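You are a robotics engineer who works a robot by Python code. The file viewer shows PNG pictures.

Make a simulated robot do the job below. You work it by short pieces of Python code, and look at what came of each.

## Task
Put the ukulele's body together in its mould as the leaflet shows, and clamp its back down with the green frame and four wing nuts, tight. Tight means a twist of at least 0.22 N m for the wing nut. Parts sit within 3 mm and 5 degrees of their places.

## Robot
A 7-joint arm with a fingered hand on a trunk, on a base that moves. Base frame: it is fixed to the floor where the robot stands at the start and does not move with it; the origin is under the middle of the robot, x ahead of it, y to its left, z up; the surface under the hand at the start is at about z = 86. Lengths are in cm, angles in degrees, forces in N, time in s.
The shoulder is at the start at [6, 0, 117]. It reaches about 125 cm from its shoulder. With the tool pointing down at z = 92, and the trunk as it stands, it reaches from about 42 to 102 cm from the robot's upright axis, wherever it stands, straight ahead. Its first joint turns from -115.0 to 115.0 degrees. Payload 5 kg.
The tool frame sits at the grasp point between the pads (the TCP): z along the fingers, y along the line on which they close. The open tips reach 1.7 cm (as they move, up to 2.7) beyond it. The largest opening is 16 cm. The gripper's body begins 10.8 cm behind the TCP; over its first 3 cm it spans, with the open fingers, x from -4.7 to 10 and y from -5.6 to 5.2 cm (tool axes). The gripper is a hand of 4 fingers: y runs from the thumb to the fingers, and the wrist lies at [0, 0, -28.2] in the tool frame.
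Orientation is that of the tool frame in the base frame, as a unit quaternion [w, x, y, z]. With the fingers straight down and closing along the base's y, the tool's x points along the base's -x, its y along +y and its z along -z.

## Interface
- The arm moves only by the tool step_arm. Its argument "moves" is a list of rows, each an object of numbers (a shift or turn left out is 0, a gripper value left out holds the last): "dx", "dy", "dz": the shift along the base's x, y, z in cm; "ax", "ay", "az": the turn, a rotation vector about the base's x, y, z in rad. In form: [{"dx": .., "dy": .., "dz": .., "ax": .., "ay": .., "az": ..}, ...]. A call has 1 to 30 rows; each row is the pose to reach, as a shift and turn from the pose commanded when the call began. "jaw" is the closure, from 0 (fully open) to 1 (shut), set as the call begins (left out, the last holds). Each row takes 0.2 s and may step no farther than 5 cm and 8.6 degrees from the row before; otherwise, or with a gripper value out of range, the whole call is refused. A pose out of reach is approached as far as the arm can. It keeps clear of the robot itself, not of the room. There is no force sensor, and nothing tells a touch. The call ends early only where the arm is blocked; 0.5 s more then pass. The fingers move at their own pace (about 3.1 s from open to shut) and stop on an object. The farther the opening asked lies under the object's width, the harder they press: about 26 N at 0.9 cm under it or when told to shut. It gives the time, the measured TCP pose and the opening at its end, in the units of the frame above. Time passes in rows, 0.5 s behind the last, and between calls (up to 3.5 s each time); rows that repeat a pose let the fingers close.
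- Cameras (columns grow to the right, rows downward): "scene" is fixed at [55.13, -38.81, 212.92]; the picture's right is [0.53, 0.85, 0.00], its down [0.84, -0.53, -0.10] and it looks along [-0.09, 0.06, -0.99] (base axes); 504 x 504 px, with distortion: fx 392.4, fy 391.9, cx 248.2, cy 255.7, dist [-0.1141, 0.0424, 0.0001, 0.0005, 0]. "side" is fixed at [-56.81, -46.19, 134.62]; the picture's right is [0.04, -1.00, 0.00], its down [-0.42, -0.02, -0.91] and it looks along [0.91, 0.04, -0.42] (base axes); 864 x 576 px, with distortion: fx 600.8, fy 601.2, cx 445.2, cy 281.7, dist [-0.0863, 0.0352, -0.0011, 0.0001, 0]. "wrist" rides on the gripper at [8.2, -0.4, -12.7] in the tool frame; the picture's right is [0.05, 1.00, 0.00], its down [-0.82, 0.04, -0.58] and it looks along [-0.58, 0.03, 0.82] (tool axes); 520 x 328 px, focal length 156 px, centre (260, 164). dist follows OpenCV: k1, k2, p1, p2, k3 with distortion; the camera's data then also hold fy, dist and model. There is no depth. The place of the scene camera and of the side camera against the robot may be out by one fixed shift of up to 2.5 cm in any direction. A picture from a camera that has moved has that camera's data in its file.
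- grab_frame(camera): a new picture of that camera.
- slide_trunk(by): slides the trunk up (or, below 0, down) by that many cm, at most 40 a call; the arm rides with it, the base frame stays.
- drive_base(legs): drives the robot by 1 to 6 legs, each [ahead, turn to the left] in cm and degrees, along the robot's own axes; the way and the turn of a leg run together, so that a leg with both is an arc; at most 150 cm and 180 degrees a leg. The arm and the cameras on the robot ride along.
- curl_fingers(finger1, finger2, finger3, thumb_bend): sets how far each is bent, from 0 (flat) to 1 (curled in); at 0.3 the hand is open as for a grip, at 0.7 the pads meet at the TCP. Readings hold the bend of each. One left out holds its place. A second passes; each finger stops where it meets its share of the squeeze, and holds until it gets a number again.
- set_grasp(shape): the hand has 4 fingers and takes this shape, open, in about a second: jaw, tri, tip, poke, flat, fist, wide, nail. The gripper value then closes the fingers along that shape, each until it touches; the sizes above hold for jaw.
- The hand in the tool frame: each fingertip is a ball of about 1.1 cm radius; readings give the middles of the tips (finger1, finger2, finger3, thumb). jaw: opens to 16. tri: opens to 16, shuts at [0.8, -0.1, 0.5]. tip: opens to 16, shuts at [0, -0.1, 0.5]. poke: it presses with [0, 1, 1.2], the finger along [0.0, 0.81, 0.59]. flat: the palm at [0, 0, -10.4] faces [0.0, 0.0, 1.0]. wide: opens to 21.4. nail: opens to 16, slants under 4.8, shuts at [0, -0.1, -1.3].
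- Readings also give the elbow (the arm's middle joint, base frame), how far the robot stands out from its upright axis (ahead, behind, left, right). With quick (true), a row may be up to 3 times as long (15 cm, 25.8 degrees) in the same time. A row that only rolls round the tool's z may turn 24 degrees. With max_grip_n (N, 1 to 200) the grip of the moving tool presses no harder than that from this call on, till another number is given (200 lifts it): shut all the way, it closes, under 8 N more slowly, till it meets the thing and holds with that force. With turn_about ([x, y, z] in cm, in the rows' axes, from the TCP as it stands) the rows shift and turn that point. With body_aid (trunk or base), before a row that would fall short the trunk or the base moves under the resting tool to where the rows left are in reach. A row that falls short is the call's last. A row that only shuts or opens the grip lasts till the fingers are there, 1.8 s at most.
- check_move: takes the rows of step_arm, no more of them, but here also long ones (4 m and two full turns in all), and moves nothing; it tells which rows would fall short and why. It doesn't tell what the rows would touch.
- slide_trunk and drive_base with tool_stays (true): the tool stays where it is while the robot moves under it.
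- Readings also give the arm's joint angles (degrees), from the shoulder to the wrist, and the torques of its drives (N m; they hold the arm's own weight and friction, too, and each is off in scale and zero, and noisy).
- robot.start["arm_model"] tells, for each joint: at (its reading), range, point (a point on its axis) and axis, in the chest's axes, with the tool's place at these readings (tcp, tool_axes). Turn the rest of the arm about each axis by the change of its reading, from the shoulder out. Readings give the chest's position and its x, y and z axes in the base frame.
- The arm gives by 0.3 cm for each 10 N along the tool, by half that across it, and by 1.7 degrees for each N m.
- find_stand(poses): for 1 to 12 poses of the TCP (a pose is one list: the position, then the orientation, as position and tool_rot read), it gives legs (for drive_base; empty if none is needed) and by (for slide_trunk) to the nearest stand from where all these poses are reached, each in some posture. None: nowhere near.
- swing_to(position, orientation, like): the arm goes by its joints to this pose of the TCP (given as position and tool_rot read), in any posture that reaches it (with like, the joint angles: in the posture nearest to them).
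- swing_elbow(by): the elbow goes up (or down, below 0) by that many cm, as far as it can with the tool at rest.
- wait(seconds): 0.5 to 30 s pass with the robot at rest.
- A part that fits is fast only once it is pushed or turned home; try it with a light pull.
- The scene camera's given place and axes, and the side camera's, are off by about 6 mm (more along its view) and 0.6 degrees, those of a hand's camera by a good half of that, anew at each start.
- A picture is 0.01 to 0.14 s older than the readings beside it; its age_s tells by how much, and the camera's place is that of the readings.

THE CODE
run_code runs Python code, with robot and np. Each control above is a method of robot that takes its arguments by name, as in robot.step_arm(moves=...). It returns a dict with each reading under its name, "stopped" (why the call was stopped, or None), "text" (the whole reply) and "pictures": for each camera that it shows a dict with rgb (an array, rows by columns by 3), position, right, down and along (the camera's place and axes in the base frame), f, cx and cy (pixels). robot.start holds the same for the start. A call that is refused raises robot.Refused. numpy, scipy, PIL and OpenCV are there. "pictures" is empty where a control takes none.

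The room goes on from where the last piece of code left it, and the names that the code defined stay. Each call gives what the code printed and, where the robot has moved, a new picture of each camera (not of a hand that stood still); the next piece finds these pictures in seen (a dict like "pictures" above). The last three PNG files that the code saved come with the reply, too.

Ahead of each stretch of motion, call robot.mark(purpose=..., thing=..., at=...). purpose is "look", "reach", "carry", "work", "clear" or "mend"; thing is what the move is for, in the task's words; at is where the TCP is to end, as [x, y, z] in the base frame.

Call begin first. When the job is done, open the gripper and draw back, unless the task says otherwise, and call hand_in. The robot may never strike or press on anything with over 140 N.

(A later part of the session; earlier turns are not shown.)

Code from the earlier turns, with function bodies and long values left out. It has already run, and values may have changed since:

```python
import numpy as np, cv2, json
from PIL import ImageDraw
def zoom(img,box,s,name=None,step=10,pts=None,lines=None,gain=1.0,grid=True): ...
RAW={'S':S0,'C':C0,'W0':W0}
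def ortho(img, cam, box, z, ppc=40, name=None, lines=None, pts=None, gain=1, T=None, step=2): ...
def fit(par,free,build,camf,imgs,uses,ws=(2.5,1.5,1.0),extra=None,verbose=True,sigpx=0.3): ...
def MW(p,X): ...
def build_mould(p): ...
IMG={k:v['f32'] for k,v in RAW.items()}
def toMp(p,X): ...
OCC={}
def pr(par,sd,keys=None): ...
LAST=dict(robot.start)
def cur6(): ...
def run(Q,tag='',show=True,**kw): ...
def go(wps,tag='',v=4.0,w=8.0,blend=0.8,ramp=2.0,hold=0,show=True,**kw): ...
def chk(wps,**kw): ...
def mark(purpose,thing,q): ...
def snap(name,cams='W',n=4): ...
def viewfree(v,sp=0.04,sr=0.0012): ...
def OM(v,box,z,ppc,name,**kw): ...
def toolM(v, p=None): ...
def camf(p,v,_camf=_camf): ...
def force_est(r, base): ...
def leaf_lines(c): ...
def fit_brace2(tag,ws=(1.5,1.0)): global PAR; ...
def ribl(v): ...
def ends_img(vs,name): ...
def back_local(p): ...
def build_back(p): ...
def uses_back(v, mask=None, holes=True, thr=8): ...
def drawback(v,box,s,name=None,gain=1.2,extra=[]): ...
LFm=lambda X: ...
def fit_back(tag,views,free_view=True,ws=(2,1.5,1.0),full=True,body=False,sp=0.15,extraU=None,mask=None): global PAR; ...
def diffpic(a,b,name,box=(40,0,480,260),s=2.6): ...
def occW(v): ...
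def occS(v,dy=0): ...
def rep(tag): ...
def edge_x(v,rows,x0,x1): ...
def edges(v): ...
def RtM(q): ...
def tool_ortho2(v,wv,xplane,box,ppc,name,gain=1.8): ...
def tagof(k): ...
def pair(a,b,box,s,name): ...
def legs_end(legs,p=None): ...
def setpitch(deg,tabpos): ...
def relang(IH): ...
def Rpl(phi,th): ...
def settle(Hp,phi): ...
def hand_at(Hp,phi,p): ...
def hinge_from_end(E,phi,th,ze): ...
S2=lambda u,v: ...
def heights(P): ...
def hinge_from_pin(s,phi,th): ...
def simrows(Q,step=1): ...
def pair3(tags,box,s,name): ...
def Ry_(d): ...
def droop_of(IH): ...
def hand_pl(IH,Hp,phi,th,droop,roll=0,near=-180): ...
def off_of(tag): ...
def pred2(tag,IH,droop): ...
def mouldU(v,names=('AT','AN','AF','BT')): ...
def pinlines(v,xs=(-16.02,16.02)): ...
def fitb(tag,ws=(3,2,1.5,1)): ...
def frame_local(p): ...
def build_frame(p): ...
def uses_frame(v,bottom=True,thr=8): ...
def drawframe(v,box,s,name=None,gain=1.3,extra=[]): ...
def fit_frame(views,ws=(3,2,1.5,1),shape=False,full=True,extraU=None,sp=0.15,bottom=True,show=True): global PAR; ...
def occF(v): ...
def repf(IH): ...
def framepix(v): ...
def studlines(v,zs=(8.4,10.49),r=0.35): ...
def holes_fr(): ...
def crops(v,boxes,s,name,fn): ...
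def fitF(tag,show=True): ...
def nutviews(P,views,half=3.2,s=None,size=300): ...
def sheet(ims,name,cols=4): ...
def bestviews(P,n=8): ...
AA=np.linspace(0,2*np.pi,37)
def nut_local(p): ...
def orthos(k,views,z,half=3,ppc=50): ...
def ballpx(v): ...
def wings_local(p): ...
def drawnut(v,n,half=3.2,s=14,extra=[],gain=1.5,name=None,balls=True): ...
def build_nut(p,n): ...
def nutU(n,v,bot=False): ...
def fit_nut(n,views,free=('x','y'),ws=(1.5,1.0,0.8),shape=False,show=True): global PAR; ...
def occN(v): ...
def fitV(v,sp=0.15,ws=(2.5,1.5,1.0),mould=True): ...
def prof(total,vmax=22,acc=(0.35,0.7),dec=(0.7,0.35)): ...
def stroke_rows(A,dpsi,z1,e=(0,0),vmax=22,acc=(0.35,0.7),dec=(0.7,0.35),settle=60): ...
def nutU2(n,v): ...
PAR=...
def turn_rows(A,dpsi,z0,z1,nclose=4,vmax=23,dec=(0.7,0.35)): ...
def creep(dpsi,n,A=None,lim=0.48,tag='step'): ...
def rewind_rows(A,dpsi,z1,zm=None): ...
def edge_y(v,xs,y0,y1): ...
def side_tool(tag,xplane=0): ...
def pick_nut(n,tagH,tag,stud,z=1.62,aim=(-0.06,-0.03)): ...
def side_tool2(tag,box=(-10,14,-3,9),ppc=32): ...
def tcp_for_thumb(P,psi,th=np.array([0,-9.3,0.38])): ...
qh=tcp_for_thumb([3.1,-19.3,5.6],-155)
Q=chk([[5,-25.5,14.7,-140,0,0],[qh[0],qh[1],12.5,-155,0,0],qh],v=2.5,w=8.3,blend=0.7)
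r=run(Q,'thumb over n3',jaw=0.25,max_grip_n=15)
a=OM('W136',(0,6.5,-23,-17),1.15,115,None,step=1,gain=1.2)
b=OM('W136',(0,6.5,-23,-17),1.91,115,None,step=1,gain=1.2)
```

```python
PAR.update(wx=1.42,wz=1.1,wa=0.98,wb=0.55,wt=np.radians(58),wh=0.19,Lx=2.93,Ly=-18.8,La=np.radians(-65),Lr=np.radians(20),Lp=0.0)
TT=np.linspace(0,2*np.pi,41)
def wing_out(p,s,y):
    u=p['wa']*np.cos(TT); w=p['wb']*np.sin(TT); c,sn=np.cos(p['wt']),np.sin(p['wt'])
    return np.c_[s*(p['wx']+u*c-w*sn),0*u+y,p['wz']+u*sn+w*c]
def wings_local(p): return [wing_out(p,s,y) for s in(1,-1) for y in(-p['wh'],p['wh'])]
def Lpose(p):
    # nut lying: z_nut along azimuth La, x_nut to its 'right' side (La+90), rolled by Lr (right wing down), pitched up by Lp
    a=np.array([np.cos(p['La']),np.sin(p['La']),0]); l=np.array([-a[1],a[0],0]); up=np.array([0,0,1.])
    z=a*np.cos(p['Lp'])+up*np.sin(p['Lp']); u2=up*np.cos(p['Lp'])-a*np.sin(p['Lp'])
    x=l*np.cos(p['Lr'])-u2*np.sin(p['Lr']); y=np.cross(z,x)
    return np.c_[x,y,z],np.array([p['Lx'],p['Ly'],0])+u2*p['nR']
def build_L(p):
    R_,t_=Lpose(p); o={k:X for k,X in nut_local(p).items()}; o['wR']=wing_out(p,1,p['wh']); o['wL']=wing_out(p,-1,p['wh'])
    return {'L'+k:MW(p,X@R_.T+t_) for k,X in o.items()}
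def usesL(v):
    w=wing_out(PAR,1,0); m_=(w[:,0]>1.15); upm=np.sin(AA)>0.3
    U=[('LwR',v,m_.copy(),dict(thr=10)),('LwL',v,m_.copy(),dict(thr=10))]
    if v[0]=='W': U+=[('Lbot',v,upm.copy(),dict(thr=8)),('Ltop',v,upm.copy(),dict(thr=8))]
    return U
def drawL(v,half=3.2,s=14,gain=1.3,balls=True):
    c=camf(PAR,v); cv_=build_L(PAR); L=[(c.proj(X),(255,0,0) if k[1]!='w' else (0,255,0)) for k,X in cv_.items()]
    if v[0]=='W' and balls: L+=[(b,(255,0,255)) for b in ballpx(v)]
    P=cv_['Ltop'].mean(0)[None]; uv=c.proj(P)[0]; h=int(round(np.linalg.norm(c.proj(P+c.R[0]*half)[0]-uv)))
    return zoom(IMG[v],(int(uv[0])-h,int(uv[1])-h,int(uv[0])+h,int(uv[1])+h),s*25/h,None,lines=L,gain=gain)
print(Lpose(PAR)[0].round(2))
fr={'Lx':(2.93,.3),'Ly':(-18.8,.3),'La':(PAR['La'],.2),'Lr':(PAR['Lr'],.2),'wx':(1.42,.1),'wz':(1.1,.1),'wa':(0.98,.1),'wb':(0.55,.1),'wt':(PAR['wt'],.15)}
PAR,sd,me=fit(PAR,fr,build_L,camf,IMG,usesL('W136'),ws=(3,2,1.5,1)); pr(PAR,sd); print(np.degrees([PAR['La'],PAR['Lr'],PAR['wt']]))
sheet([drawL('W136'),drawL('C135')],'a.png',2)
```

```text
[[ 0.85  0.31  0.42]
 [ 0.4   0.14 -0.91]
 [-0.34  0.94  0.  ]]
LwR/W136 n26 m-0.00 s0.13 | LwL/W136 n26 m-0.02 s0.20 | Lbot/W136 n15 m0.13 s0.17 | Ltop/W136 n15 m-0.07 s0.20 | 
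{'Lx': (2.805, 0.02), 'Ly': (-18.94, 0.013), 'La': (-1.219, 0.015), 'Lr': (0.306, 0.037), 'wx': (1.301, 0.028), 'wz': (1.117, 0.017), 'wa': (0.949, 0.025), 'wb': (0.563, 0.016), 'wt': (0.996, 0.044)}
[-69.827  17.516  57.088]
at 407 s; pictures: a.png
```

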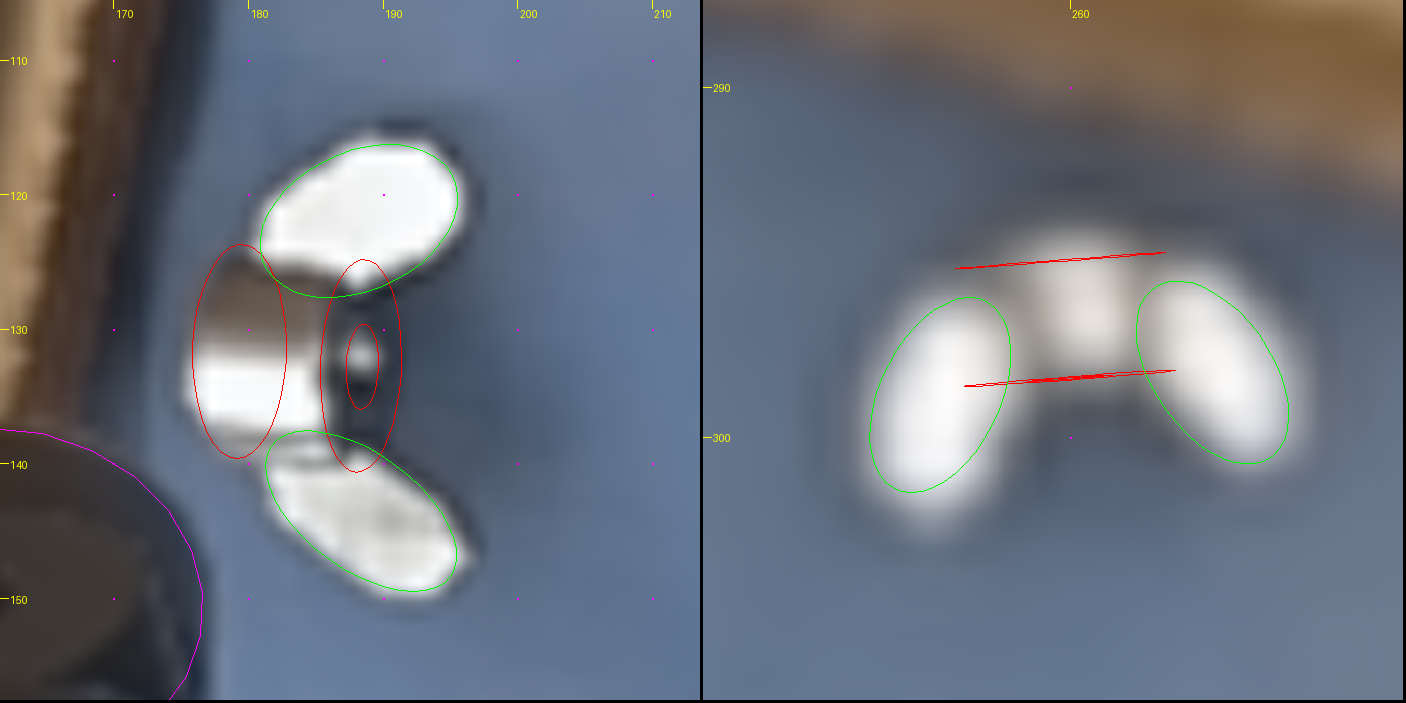

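```python
av=np.array([np.cos(PAR['La']),np.sin(PAR['La']),0]); lv=np.array([-av[1],av[0],0]); O=np.array([PAR['Lx'],PAR['Ly'],0])
Rt,tt=toolM('W136'); th_now=Rt@np.array([0.03,-9.3,0.38])+tt; print('thumb now',th_now.round(2))
P=O+0.33*av+2.125*np.sin(np.radians(20))*lv; print(P.round(2))
c=cur6(); q=c.copy(); q[:2]+=(P-th_now)[:2]; q[2]=3.05
base=LAST
r=go([[q[0],q[1],4.2,-155,0,0],q],'thumb on hub',v=0.8,blend=0.3,ramp=2.5)
print(r['fingertips'][3],force_est(r,base).round(1))
snap('137','W',8)
drawL('W137',half=3.5,s=18).save('w.png')
```

```text
thumb now [  3.24 -19.17   5.77]
[  3.6 -19.    0. ]
thumb on hub t408.4 M [   7.43  -27.46    3.08 -155.13    0.08   -0.24] err [ 0.04  0.09  0.03 -0.13  0.08 -0.24] gap 16.08 q [-34.0, 55.4, 29.5, 79.8, -30.4, 52.9, -6.9] tau [-1.19, -43.05, 7.71, -9.68, -0.84, 0.06, 0.17] 
[-0.05, -9.38, 0.3] [ 0.  -0.6  2.2]
at 408 s; pictures: scene, wrist, side, w.png
```

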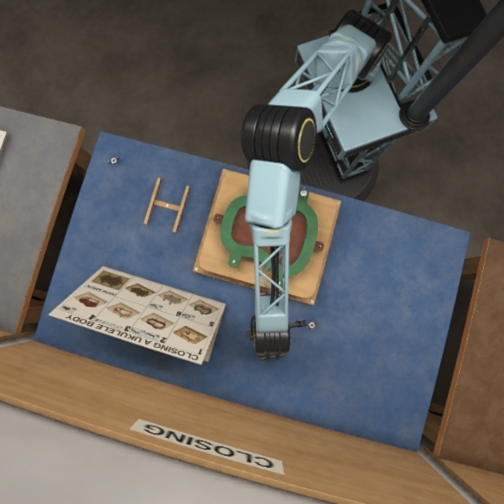

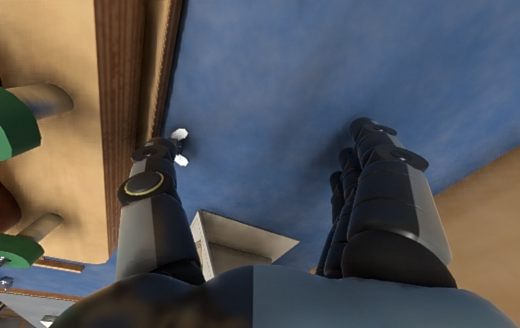

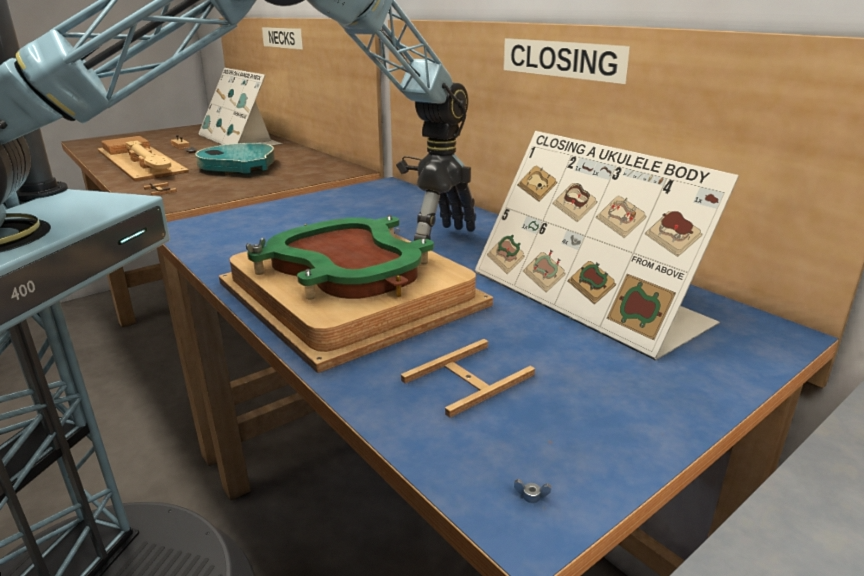

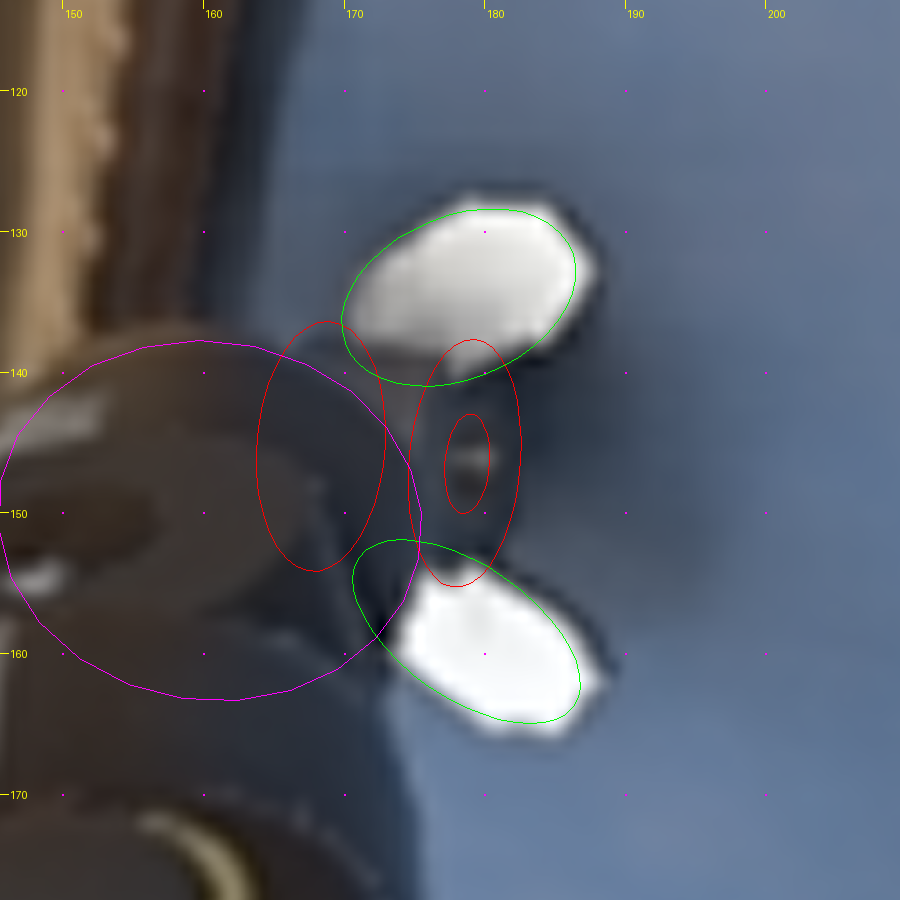

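```python
c=cur6(); q1=c.copy(); q1[:2]-=1.3*lv[:2]; q1[2]=3.03
dv=np.array([np.cos(np.radians(238)),np.sin(np.radians(238))]); q2=q1.copy(); q2[:2]+=2.0*dv
r=go([q1,q2],'drag n3 a',v=0.5,blend=0.5,ramp=2)
print(r['fingertips'][3],force_est(r,base).round(1))
snap('138','W',8)
PAR['Lx']+=-0.68*lv[0]+2*dv[0]; PAR['Ly']+=-0.68*lv[1]+2*dv[1]; PAR['Lr']=np.radians(-23)
drawL('W138',half=3.5,s=18).save('w.png')
```

```text
drag n3 a t410.7 M [   5.01  -29.52    3.05 -155.06   -0.16   -0.32] err [-0.1   0.18  0.02 -0.06 -0.16 -0.32] gap 15.99 q [-33.2, 57.4, 29.5, 75.6, -30.2, 54.5, -9.5] tau [-1.86, -44.13, 8.07, -10.81, -0.72, 0.19, 0.3] 
[-0.01, -9.26, 0.43] [ 0.4 -0.6  0.1]
at 411 s; pictures: scene, wrist, side, w.png
```

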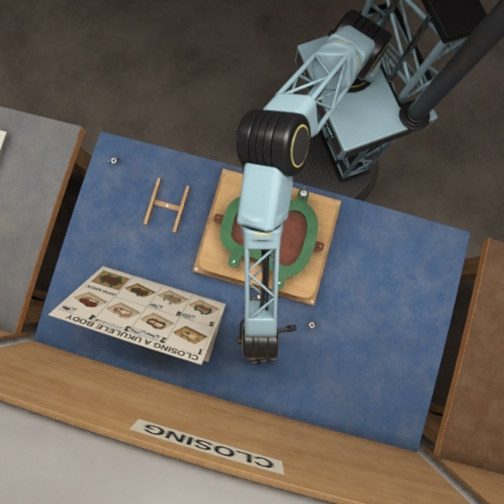

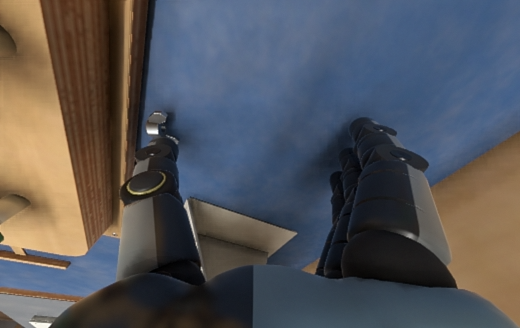

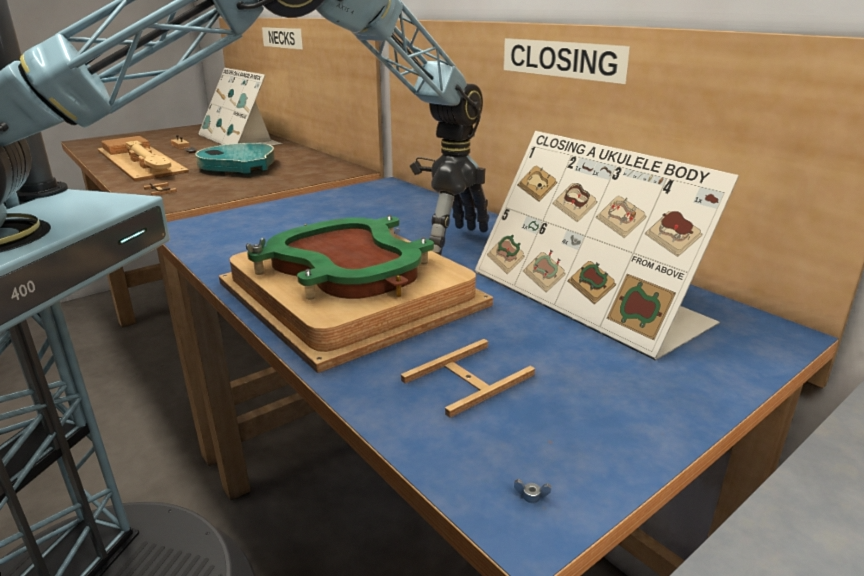

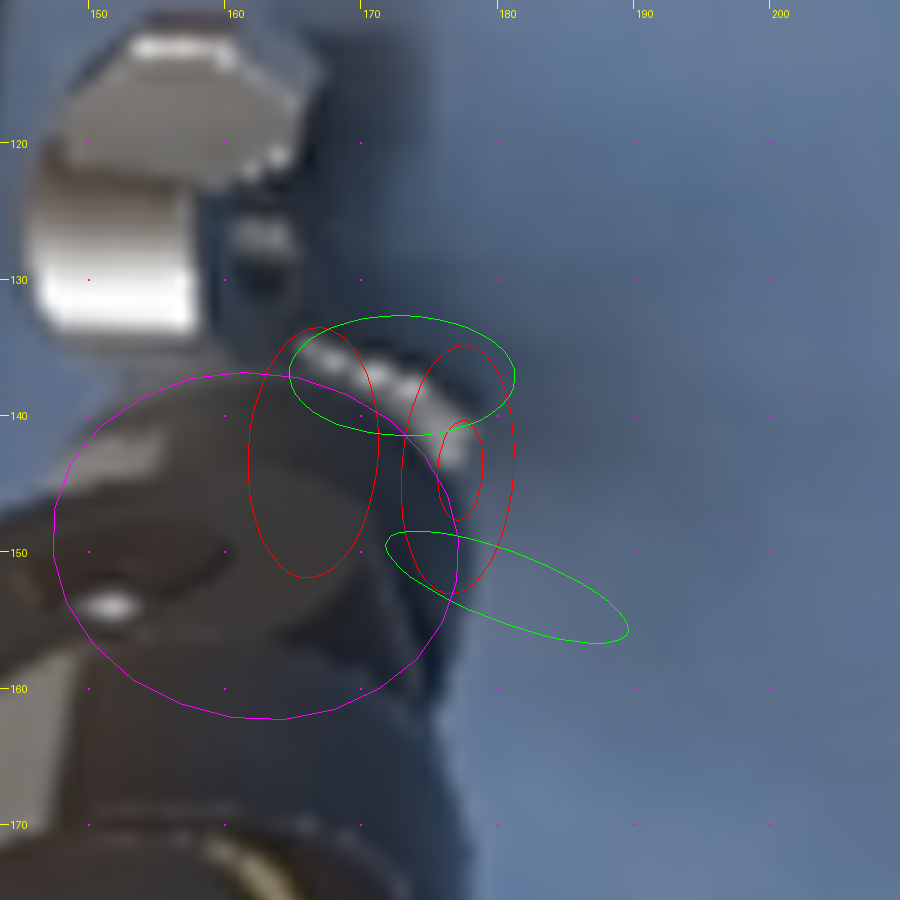

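```python
PAR.update(Lx=2.15,Ly=-19.15,La=np.radians(-70),Lr=np.radians(-20))
def usesL2(v,wings=('LwR',)):
    w=wing_out(PAR,1,0); m_=(w[:,0]>1.15); upm=np.sin(AA-PAR['Lr'])>0.2
    return [(k,v,m_.copy(),dict(thr=6)) for k in wings]+[('Lbot',v,upm.copy(),dict(thr=6)),('Ltop',v,upm.copy(),dict(thr=6))]
a=drawL('W138',half=3,s=14,gain=1.6)
fr={'Lx':(2.15,.3),'Ly':(-19.15,.3),'La':(PAR['La'],.2),'Lr':(PAR['Lr'],.15)}
PAR,sd,me=fit(PAR,fr,build_L,camf,IMG,usesL2('W138'),ws=(3,2,1.5,1)); pr(PAR,sd); print(np.degrees([PAR['La'],PAR['Lr']]))
sheet([a,drawL('W138',half=3,s=14,gain=1.6)],'a.png',2)
for v in('W137','W138'):
    Rt,tt=toolM(v); print(v,(Rt@np.array(RAW[v]['read']['fingertips'][3])+tt).round(2),off_of(v[1:]).round(2))
```

```text
LwR/W138 n24 m0.05 s0.37 | Lbot/W138 n15 m0.10 s0.20 | Ltop/W138 n14 m-0.08 s0.30 | 
{'Lx': (2.243, 0.017), 'Ly': (-19.316, 0.011), 'La': (-1.154, 0.01), 'Lr': (-0.355, 0.011)}
[-66.147 -20.314]
W137 [  3.42 -19.05   2.92] [ 2.3   2.16  0.17 -0.13  0.19 -0.15]
W138 [  1.35 -21.19   2.49] [ 0.16  0.13 -0.06  0.   -0.12 -0.35]
at 411 s; pictures: a.png
```

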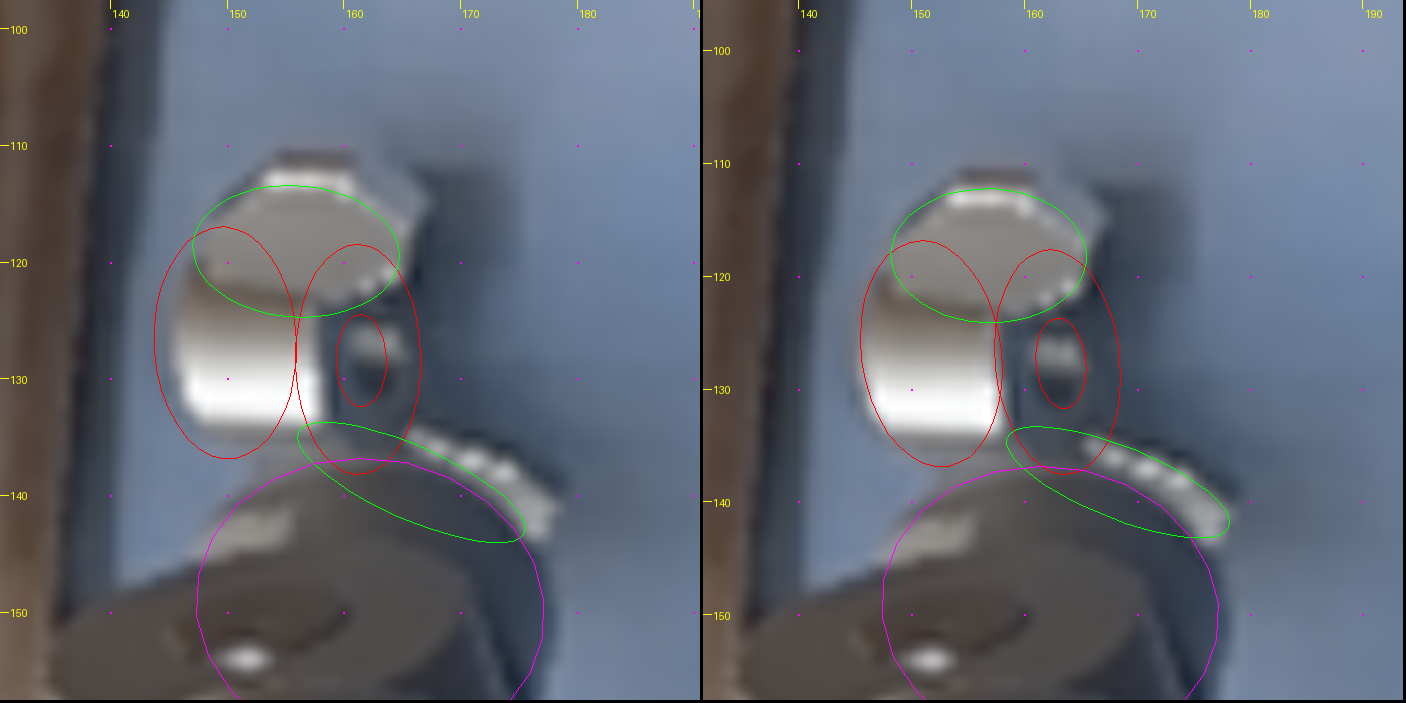

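```python
cm=build_mould(PAR); c=camf(PAR,'W138')
L=[]
for k,X in cm.items():
    ok=((X-c.p)@c.R[2])>2; uv=c.proj(X)[ok]
    if len(uv)>1: L+=[([uv[i],uv[i+1]],(255,0,255)) for i in range(0,len(uv)-1,2) if np.abs(uv[i:i+2]).max()<1000]
zoom(IMG['W138'],(0,0,260,280),4,'w.png',lines=L,gain=1.3,grid=False)
```

```text
at 411 s; pictures: w.png
```

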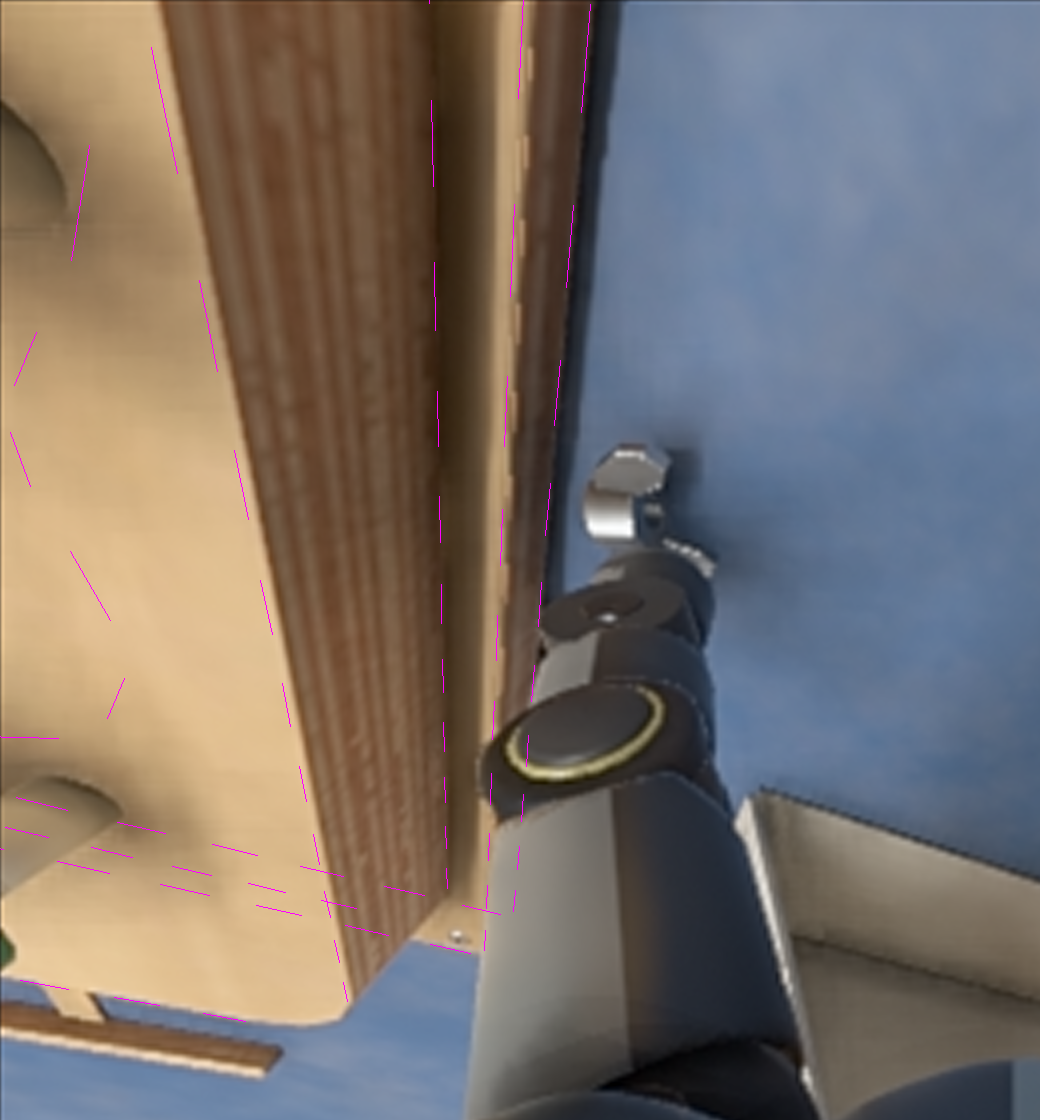

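```python
def fitM(v,names=('AF','A0F','BF','B0F','AL'),ws=(5,3,2,1.2),sp=0.15):
    global PAR
    if RAW[v]['read']['finger_gap']>10: occF(v)
    else: occN(v)
    om=lambda X,uv:(OCC[v][np.clip(uv[:,1].round().astype(int),0,327),np.clip(uv[:,0].round().astype(int),0,519)]==0)
    PAR,sd,me=fit(PAR,viewfree(v,sp,0.003),build_mould,camf,IMG,[(n,v,om,dict(thr=8)) for n in names],ws=ws)
    Rt,tt=toolM(v); print(v,'hand',tt.round(2),'read',toMp(PAR,RAW[v]['read']['position']).round(2),'thumb',(Rt@np.array(RAW[v]['read']['fingertips'][3])+tt).round(2))
for v in('W136','W137','W138'): fitM(v)
fr={'Lx':(2.15,.3),'Ly':(-19.3,.3),'La':(PAR['La'],.2),'Lr':(PAR['Lr'],.15)}
PAR,sd,me=fit(PAR,fr,build_L,camf,IMG,usesL2('W138'),ws=(3,2,1.5,1)); pr(PAR,sd); print(np.degrees([PAR['La'],PAR['Lr']]))
drawL('W138',half=3,s=14,gain=1.6).save('a.png')
```

```text
AF/W136 n8 m-0.08 s0.09 | A0F/W136 n9 m0.58 s0.15 | BF/W136 n7 m-0.82 s0.08 | B0F/W136 n9 m0.05 s0.19 | AL/W136 n6 m0.04 s0.16 | 
W136 hand [  7.18 -27.64   6.21] read [  7.11 -27.6    6.06] thumb [  3.24 -19.22   5.76]
AF/W137 n6 m-0.04 s0.07 | A0F/W137 n8 m1.00 s0.24 | BF/W137 n6 m-0.58 s0.57 | B0F/W137 n8 m0.02 s0.04 | AL/W137 n2 m0.06 s0.10 | 
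W137 hand [  7.51 -27.55   3.27] read [  7.43 -27.46   3.08] thumb [  3.52 -19.05   2.95]
AF/W138 n20 m-0.04 s0.13 | A0F/W138 n4 m0.72 s0.18 | BF/W138 n5 m-0.40 s0.31 | B0F/W138 n7 m0.16 s0.14 | AL/W138 n6 m0.08 s0.05 | 
W138 hand [  5.43 -29.62   3.21] read [  5.01 -29.52   3.05] thumb [  1.53 -21.23   2.7 ]
LwR/W138 n24 m0.05 s0.38 | Lbot/W138 n16 m-0.01 s0.16 | Ltop/W138 n15 m-0.07 s0.42 | 
{'Lx': (2.274, 0.017), 'Ly': (-19.268, 0.01), 'La': (-1.163, 0.01), 'Lr': (-0.333, 0.011)}
[-66.661 -19.102]
at 411 s; pictures: a.png
```

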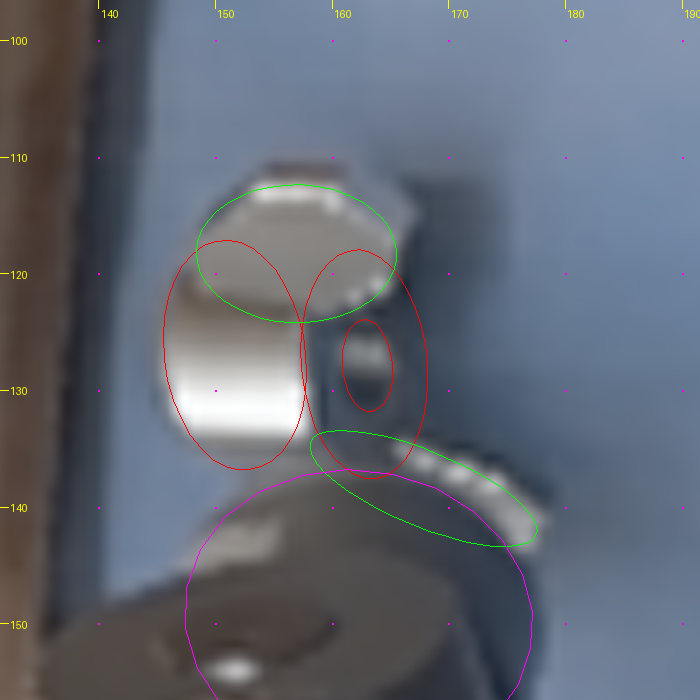

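```python
c=cur6(); q=c.copy(); q[:2]+=(1.6,2.15); q[2]=2.8
r=go([[c[0],c[1],3.9,-155,0,0],[q[0],q[1],3.9,-155,0,0],q],'thumb on hub2',v=0.8,blend=0.3,ramp=2)
print(r['fingertips'][3],force_est(r,base).round(1))
snap('139','W',8); fitM('W139')
drawL('W139',half=3.5,s=18,gain=1.6).save('w.png')
```

```text
thumb on hub2 t412.6 M [   6.67  -27.43    3.02 -155.22    0.21   -0.15] err [-0.04  0.12  0.22 -0.22  0.21 -0.15] gap 16.0 q [-33.7, 55.3, 29.2, 79.9, -30.1, 52.7, -7.5] tau [-0.74, -42.19, 6.9, -9.17, -0.59, -0.07, 0.15] 
[0.03, -9.35, 0.39] [-0.5 -0.7  3.9]
AF/W139 n7 m-0.07 s0.05 | A0F/W139 n6 m0.70 s0.19 | BF/W139 n5 m-0.21 s0.51 | B0F/W139 n7 m0.04 s0.12 | AL/W139 n2 m0.07 s0.10 | 
W139 hand [  6.96 -27.48   3.22] read [  6.67 -27.43   3.02] thumb [  3.07 -18.98   2.81]
at 413 s; pictures: scene, wrist, side, w.png
```

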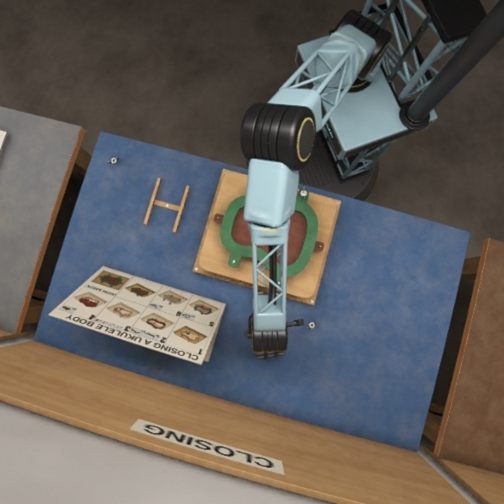

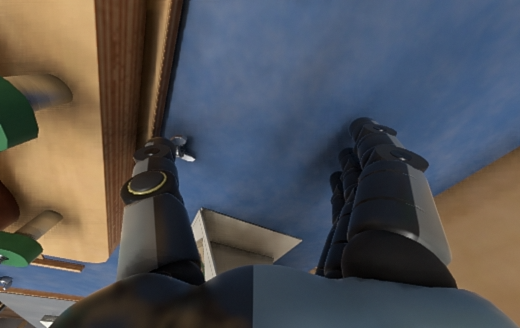

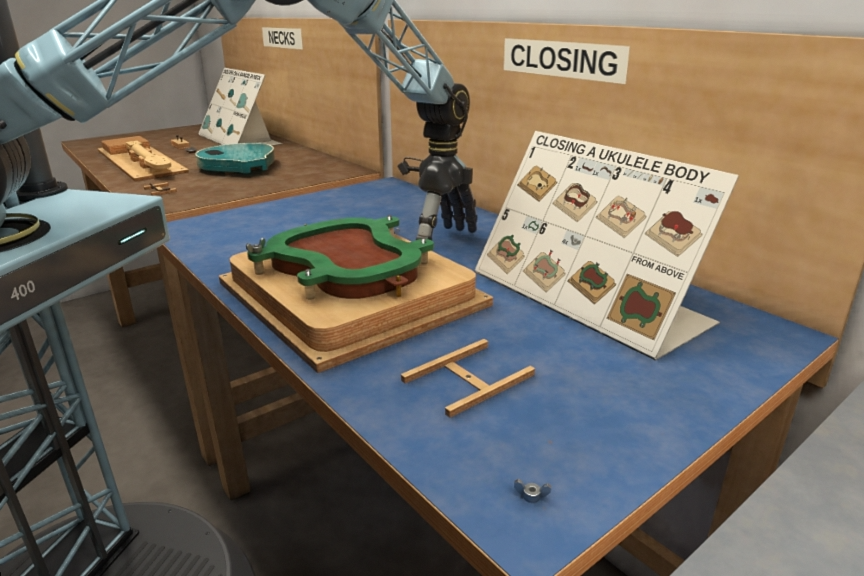

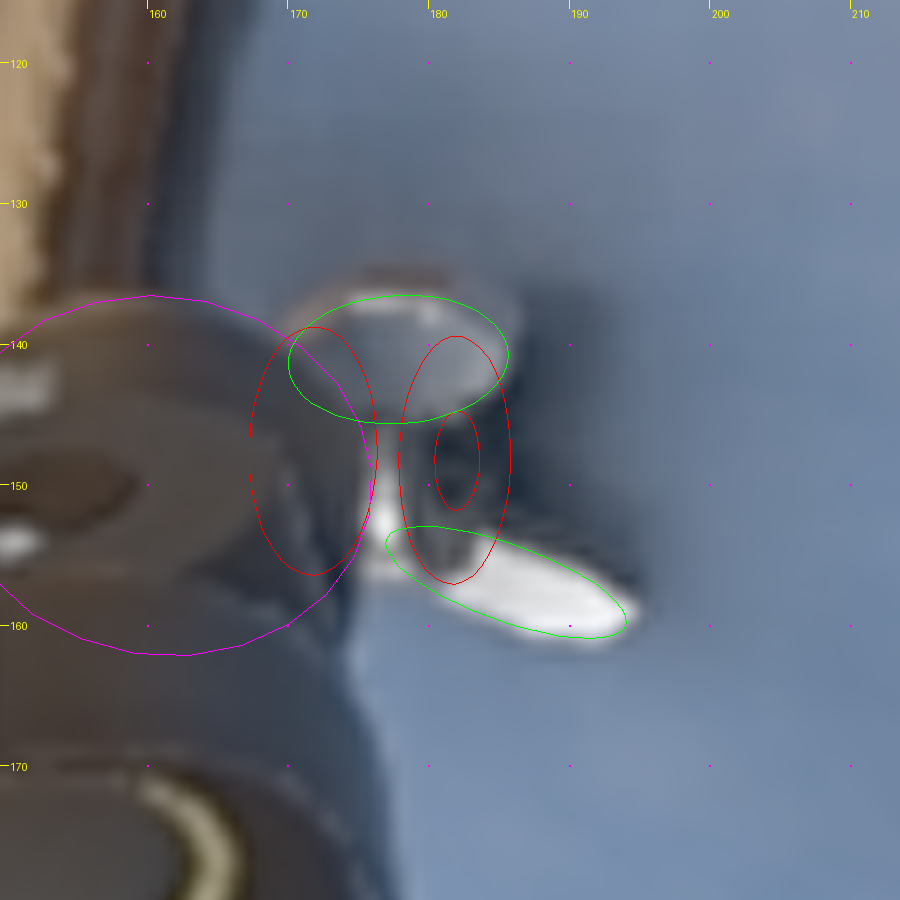

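```python
dv=np.array([np.cos(np.radians(226)),np.sin(np.radians(226))])
c=cur6(); q=c.copy(); q[:2]+=2.2*dv; q[2]=2.84
r=go([q],'drag n3 b',v=0.5,ramp=2)
print(r['fingertips'][3],force_est(r,base).round(1))
snap('140','W',8); fitM('W140')
PAR['Lx']+=2.2*dv[0]; PAR['Ly']+=2.2*dv[1]
drawL('W140',half=3.5,s=18,gain=1.6).save('w.png')
```

```text
drag n3 b t414.3 M [   5.21  -28.91    3.08 -155.38    0.44   -0.18] err [ 0.03  0.22  0.24 -0.38  0.44 -0.18] gap 16.0 q [-33.1, 57.1, 29.7, 76.3, -30.5, 54.8, -8.7] tau [-1.1, -43.29, 6.68, -10.25, -1.22, -0.32, -0.11] 
[0.0, -9.29, 0.38] [-1.6 -1.4  3. ]
AF/W140 n20 m-0.07 s0.11 | A0F/W140 n7 m0.74 s0.29 | BF/W140 n6 m-0.11 s0.17 | B0F/W140 n7 m0.08 s0.15 | AL/W140 n6 m0.04 s0.07 | 
W140 hand [  5.44 -28.97   3.22] read [  5.21 -28.91   3.08] thumb [  1.57 -20.53   2.84]
at 414 s; pictures: scene, wrist, side, w.png
```

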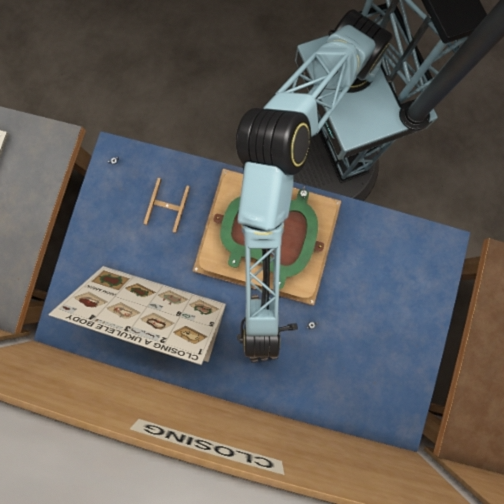

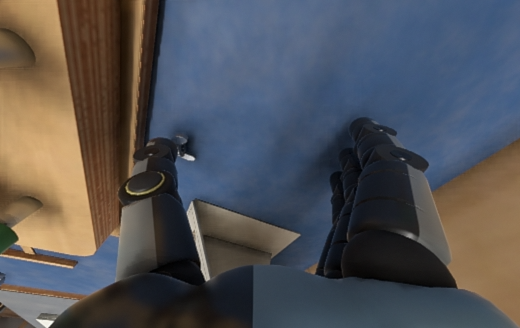

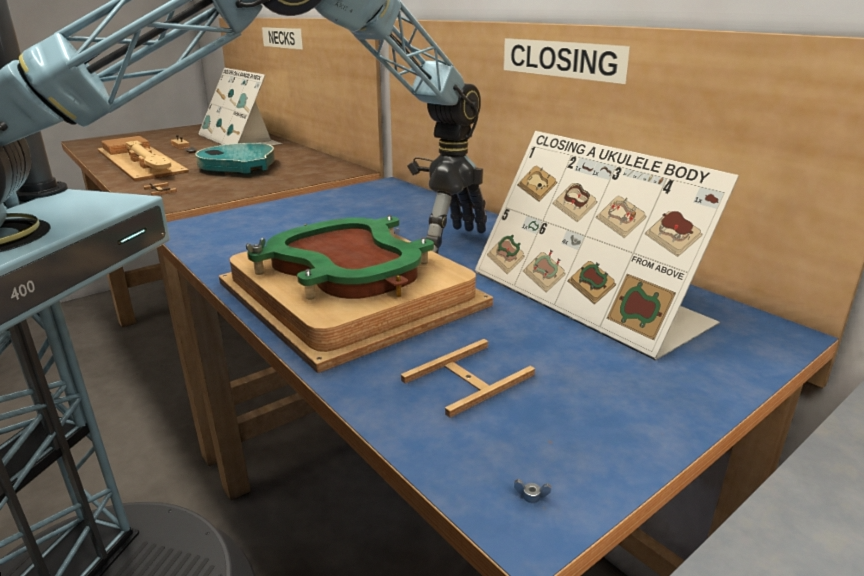

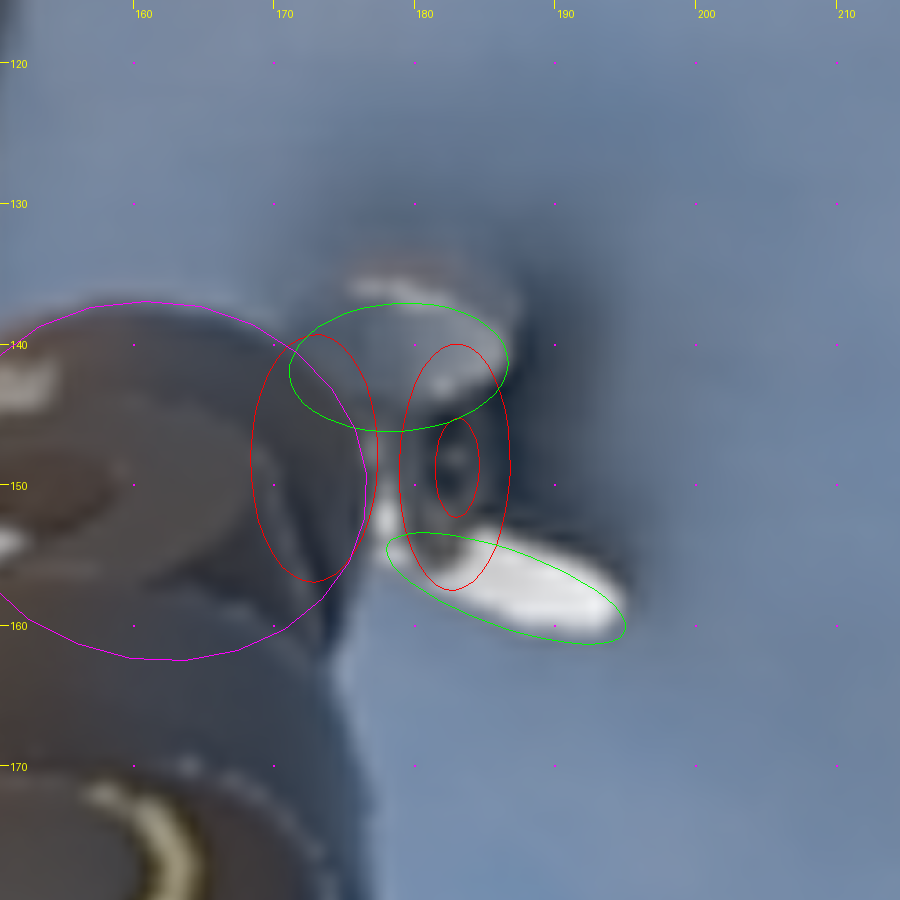

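```python
dv=np.array([np.cos(np.radians(231)),np.sin(np.radians(231))])
c=cur6(); q=c.copy(); q[:2]+=4.7*dv; q[2]=2.84
r=go([q],'drag n3 c',v=0.8,ramp=2)
print(r['fingertips'][3],force_est(r,base).round(1))
snap('141','W',8); snap('141','SC',6); fitM('W141')
PAR['Lx']+=4.7*dv[0]+0.1; PAR['Ly']+=4.7*dv[1]+0.05
a=drawL('W141',half=3.5,s=14,gain=1.6)
def usesL3(v,wings=('LwR','LwL')):
    w=wing_out(PAR,1,0); m_=(w[:,0]>1.15)&(w[:,2]>0.9)
    return [(k,v,m_.copy(),dict(thr=6)) for k in wings]
fr={'Lx':(PAR['Lx'],.3),'Ly':(PAR['Ly'],.3),'La':(PAR['La'],.2),'Lr':(PAR['Lr'],.05)}
PAR,sd,me=fit(PAR,fr,build_L,camf,IMG,usesL3('W141'),ws=(3,2,1.5,1)); pr(PAR,sd); print(np.degrees([PAR['La'],PAR['Lr']]))
sheet([a,drawL('W141',half=3.5,s=14,gain=1.6)],'w.png',2)
```

```text
drag n3 c t416.3 M [   2.48  -32.7     3.14 -155.38    0.44   -0.18] err [ 0.25  0.09  0.3  -0.38  0.44 -0.18] gap 16.0 q [-33.2, 61.2, 29.6, 67.1, -30.0, 59.4, -12.9] tau [-0.12, -43.95, 5.85, -10.96, -1.22, -0.24, 0.01] 
[0.0, -9.29, 0.38] [-2.6 -0.6  2. ]
AF/W141 n13 m-0.03 s0.10 | A0F/W141 n16 m0.83 s0.28 | BF/W141 n16 m-0.50 s0.45 | B0F/W141 n8 m0.15 s0.15 | AL/W141 n3 m0.05 s0.08 | 
W141 hand [  2.62 -32.82   3.29] read [  2.48 -32.7    3.14] thumb [ -1.22 -24.36   2.92]
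LwR/W141 n17 m-0.12 s0.38 | LwL/W141 n17 m-0.05 s0.13 | 
{'Lx': (-1.946, 0.019), 'Ly': (-24.446, 0.014), 'La': (-1.215, 0.01), 'Lr': (-0.377, 0.006)}
[-69.631 -21.614]
at 416 s; pictures: scene, wrist, side, w.png
```

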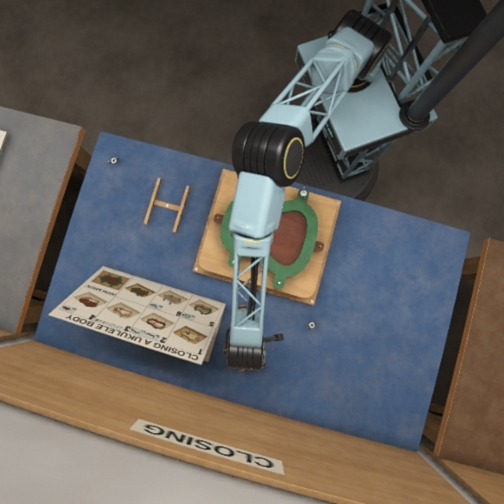

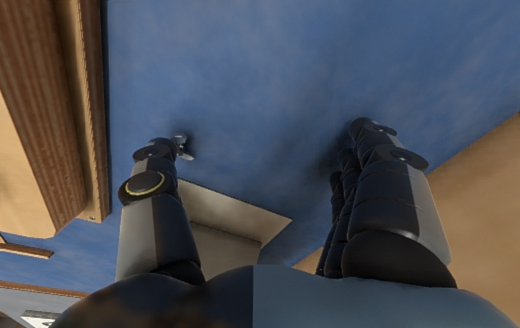

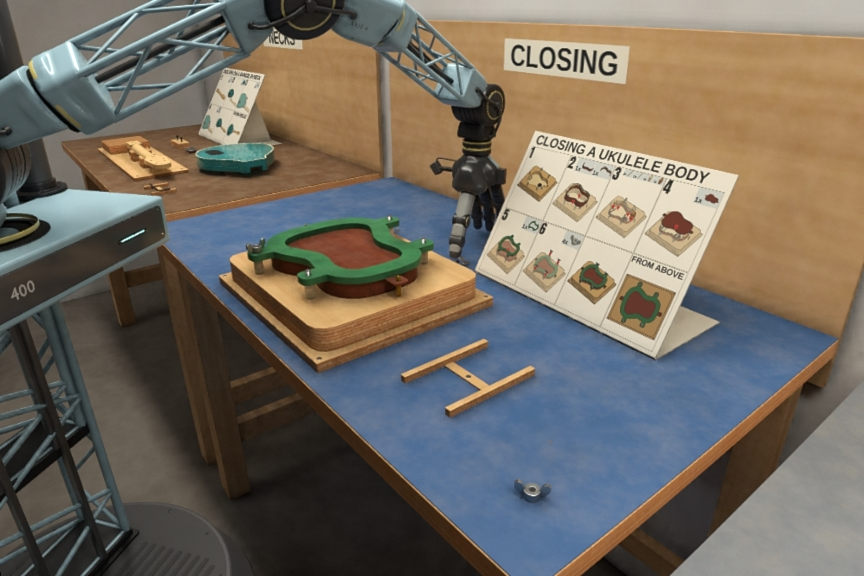

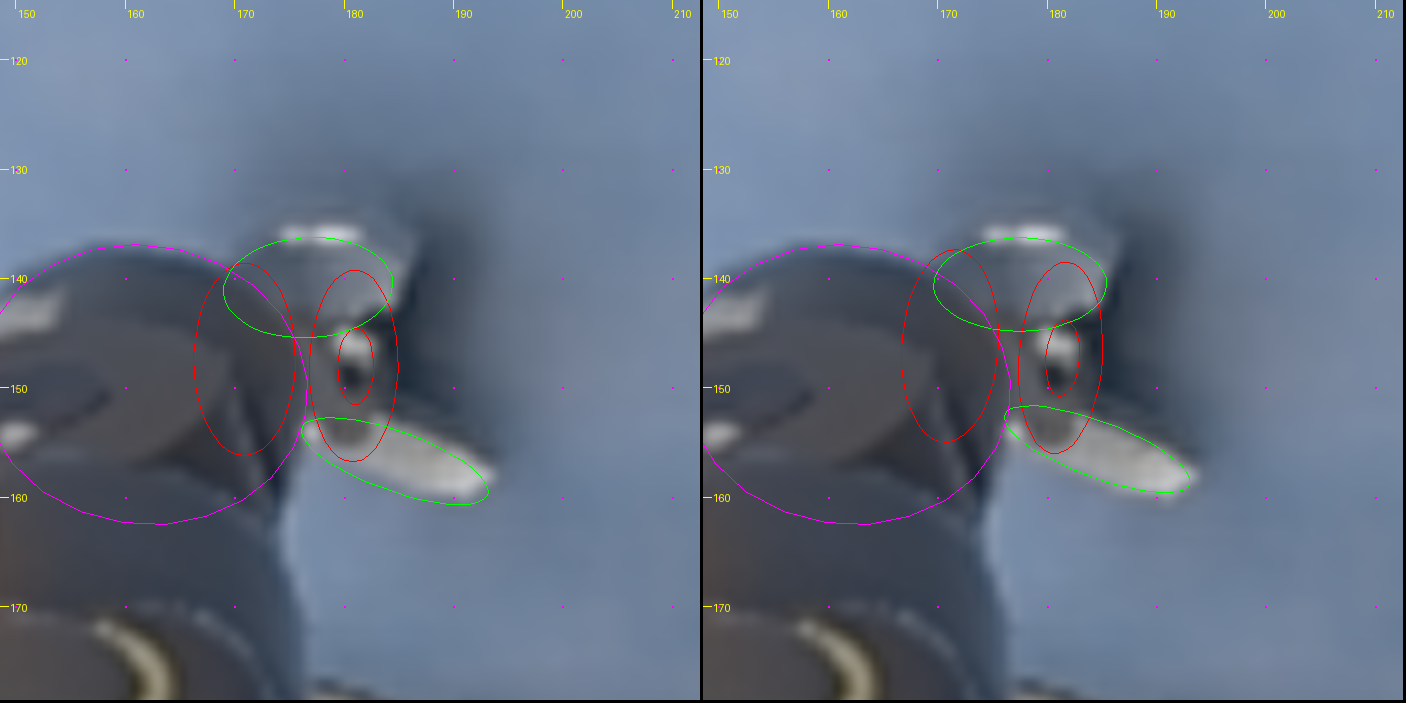

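```python
av=np.array([np.cos(PAR['La']),np.sin(PAR['La'])]); lv=np.array([-av[1],av[0]])
c=cur6(); s0=c[:2]-0.45*lv-0.35*av
Q=[np.r_[c[:2],3.25,-155,0,0],np.r_[c[:2]*0.6+s0*0.4,3.6,-155,0,0],np.r_[s0,3.55,-155,0,0],np.r_[s0,3.2,-155,0,0],np.r_[s0,3.06,-155,0,0]]
for u in(0.1,0.3,0.55,0.8,1.05,1.3,1.55,1.8,2.05,2.3,2.55,2.75):
    Q.append(np.r_[s0-u*av,np.interp(u,[0,0.5,1,1.5,2,2.6],[3.06,3.04,2.98,2.83,2.68,2.68]),-155,0,0])
r=run(np.array(Q),'roll n3')
print(r['fingertips'][3],force_est(r,base).round(1))
snap('142','W',8); snap('142','SC',6); fitM('W142')
a=drawL('W142',half=4.5,s=14,gain=1.6); b=zoom(IMG['S142'],(435,235,485,285),14,None,gain=1.6); sheet([a,b],'w.png',2)
```

```text
roll n3 t419.9 M [   0.77  -30.01    2.61 -155.13   -0.15   -0.21] err [ 0.04  0.03 -0.07 -0.13 -0.15 -0.21] gap 16.01 q [-30.7, 58.4, 29.3, 73.8, -30.2, 55.3, -13.0] tau [-0.13, -46.64, 7.89, -9.57, -0.65, 0.22, 0.25] 
[0.0, -9.29, 0.38] [ 0.2  0.6 -1.6]
AF/W142 n16 m-0.03 s0.08 | A0F/W142 n7 m0.82 s0.04 | BF/W142 n6 m-0.06 s0.38 | B0F/W142 n7 m0.06 s0.09 | AL/W142 n4 m0.11 s0.09 | 
W142 hand [  0.99 -30.07   2.94] read [  0.77 -30.01   2.61] thumb [ -2.91 -21.65   2.48]
at 420 s; pictures: scene, wrist, side, w.png
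```

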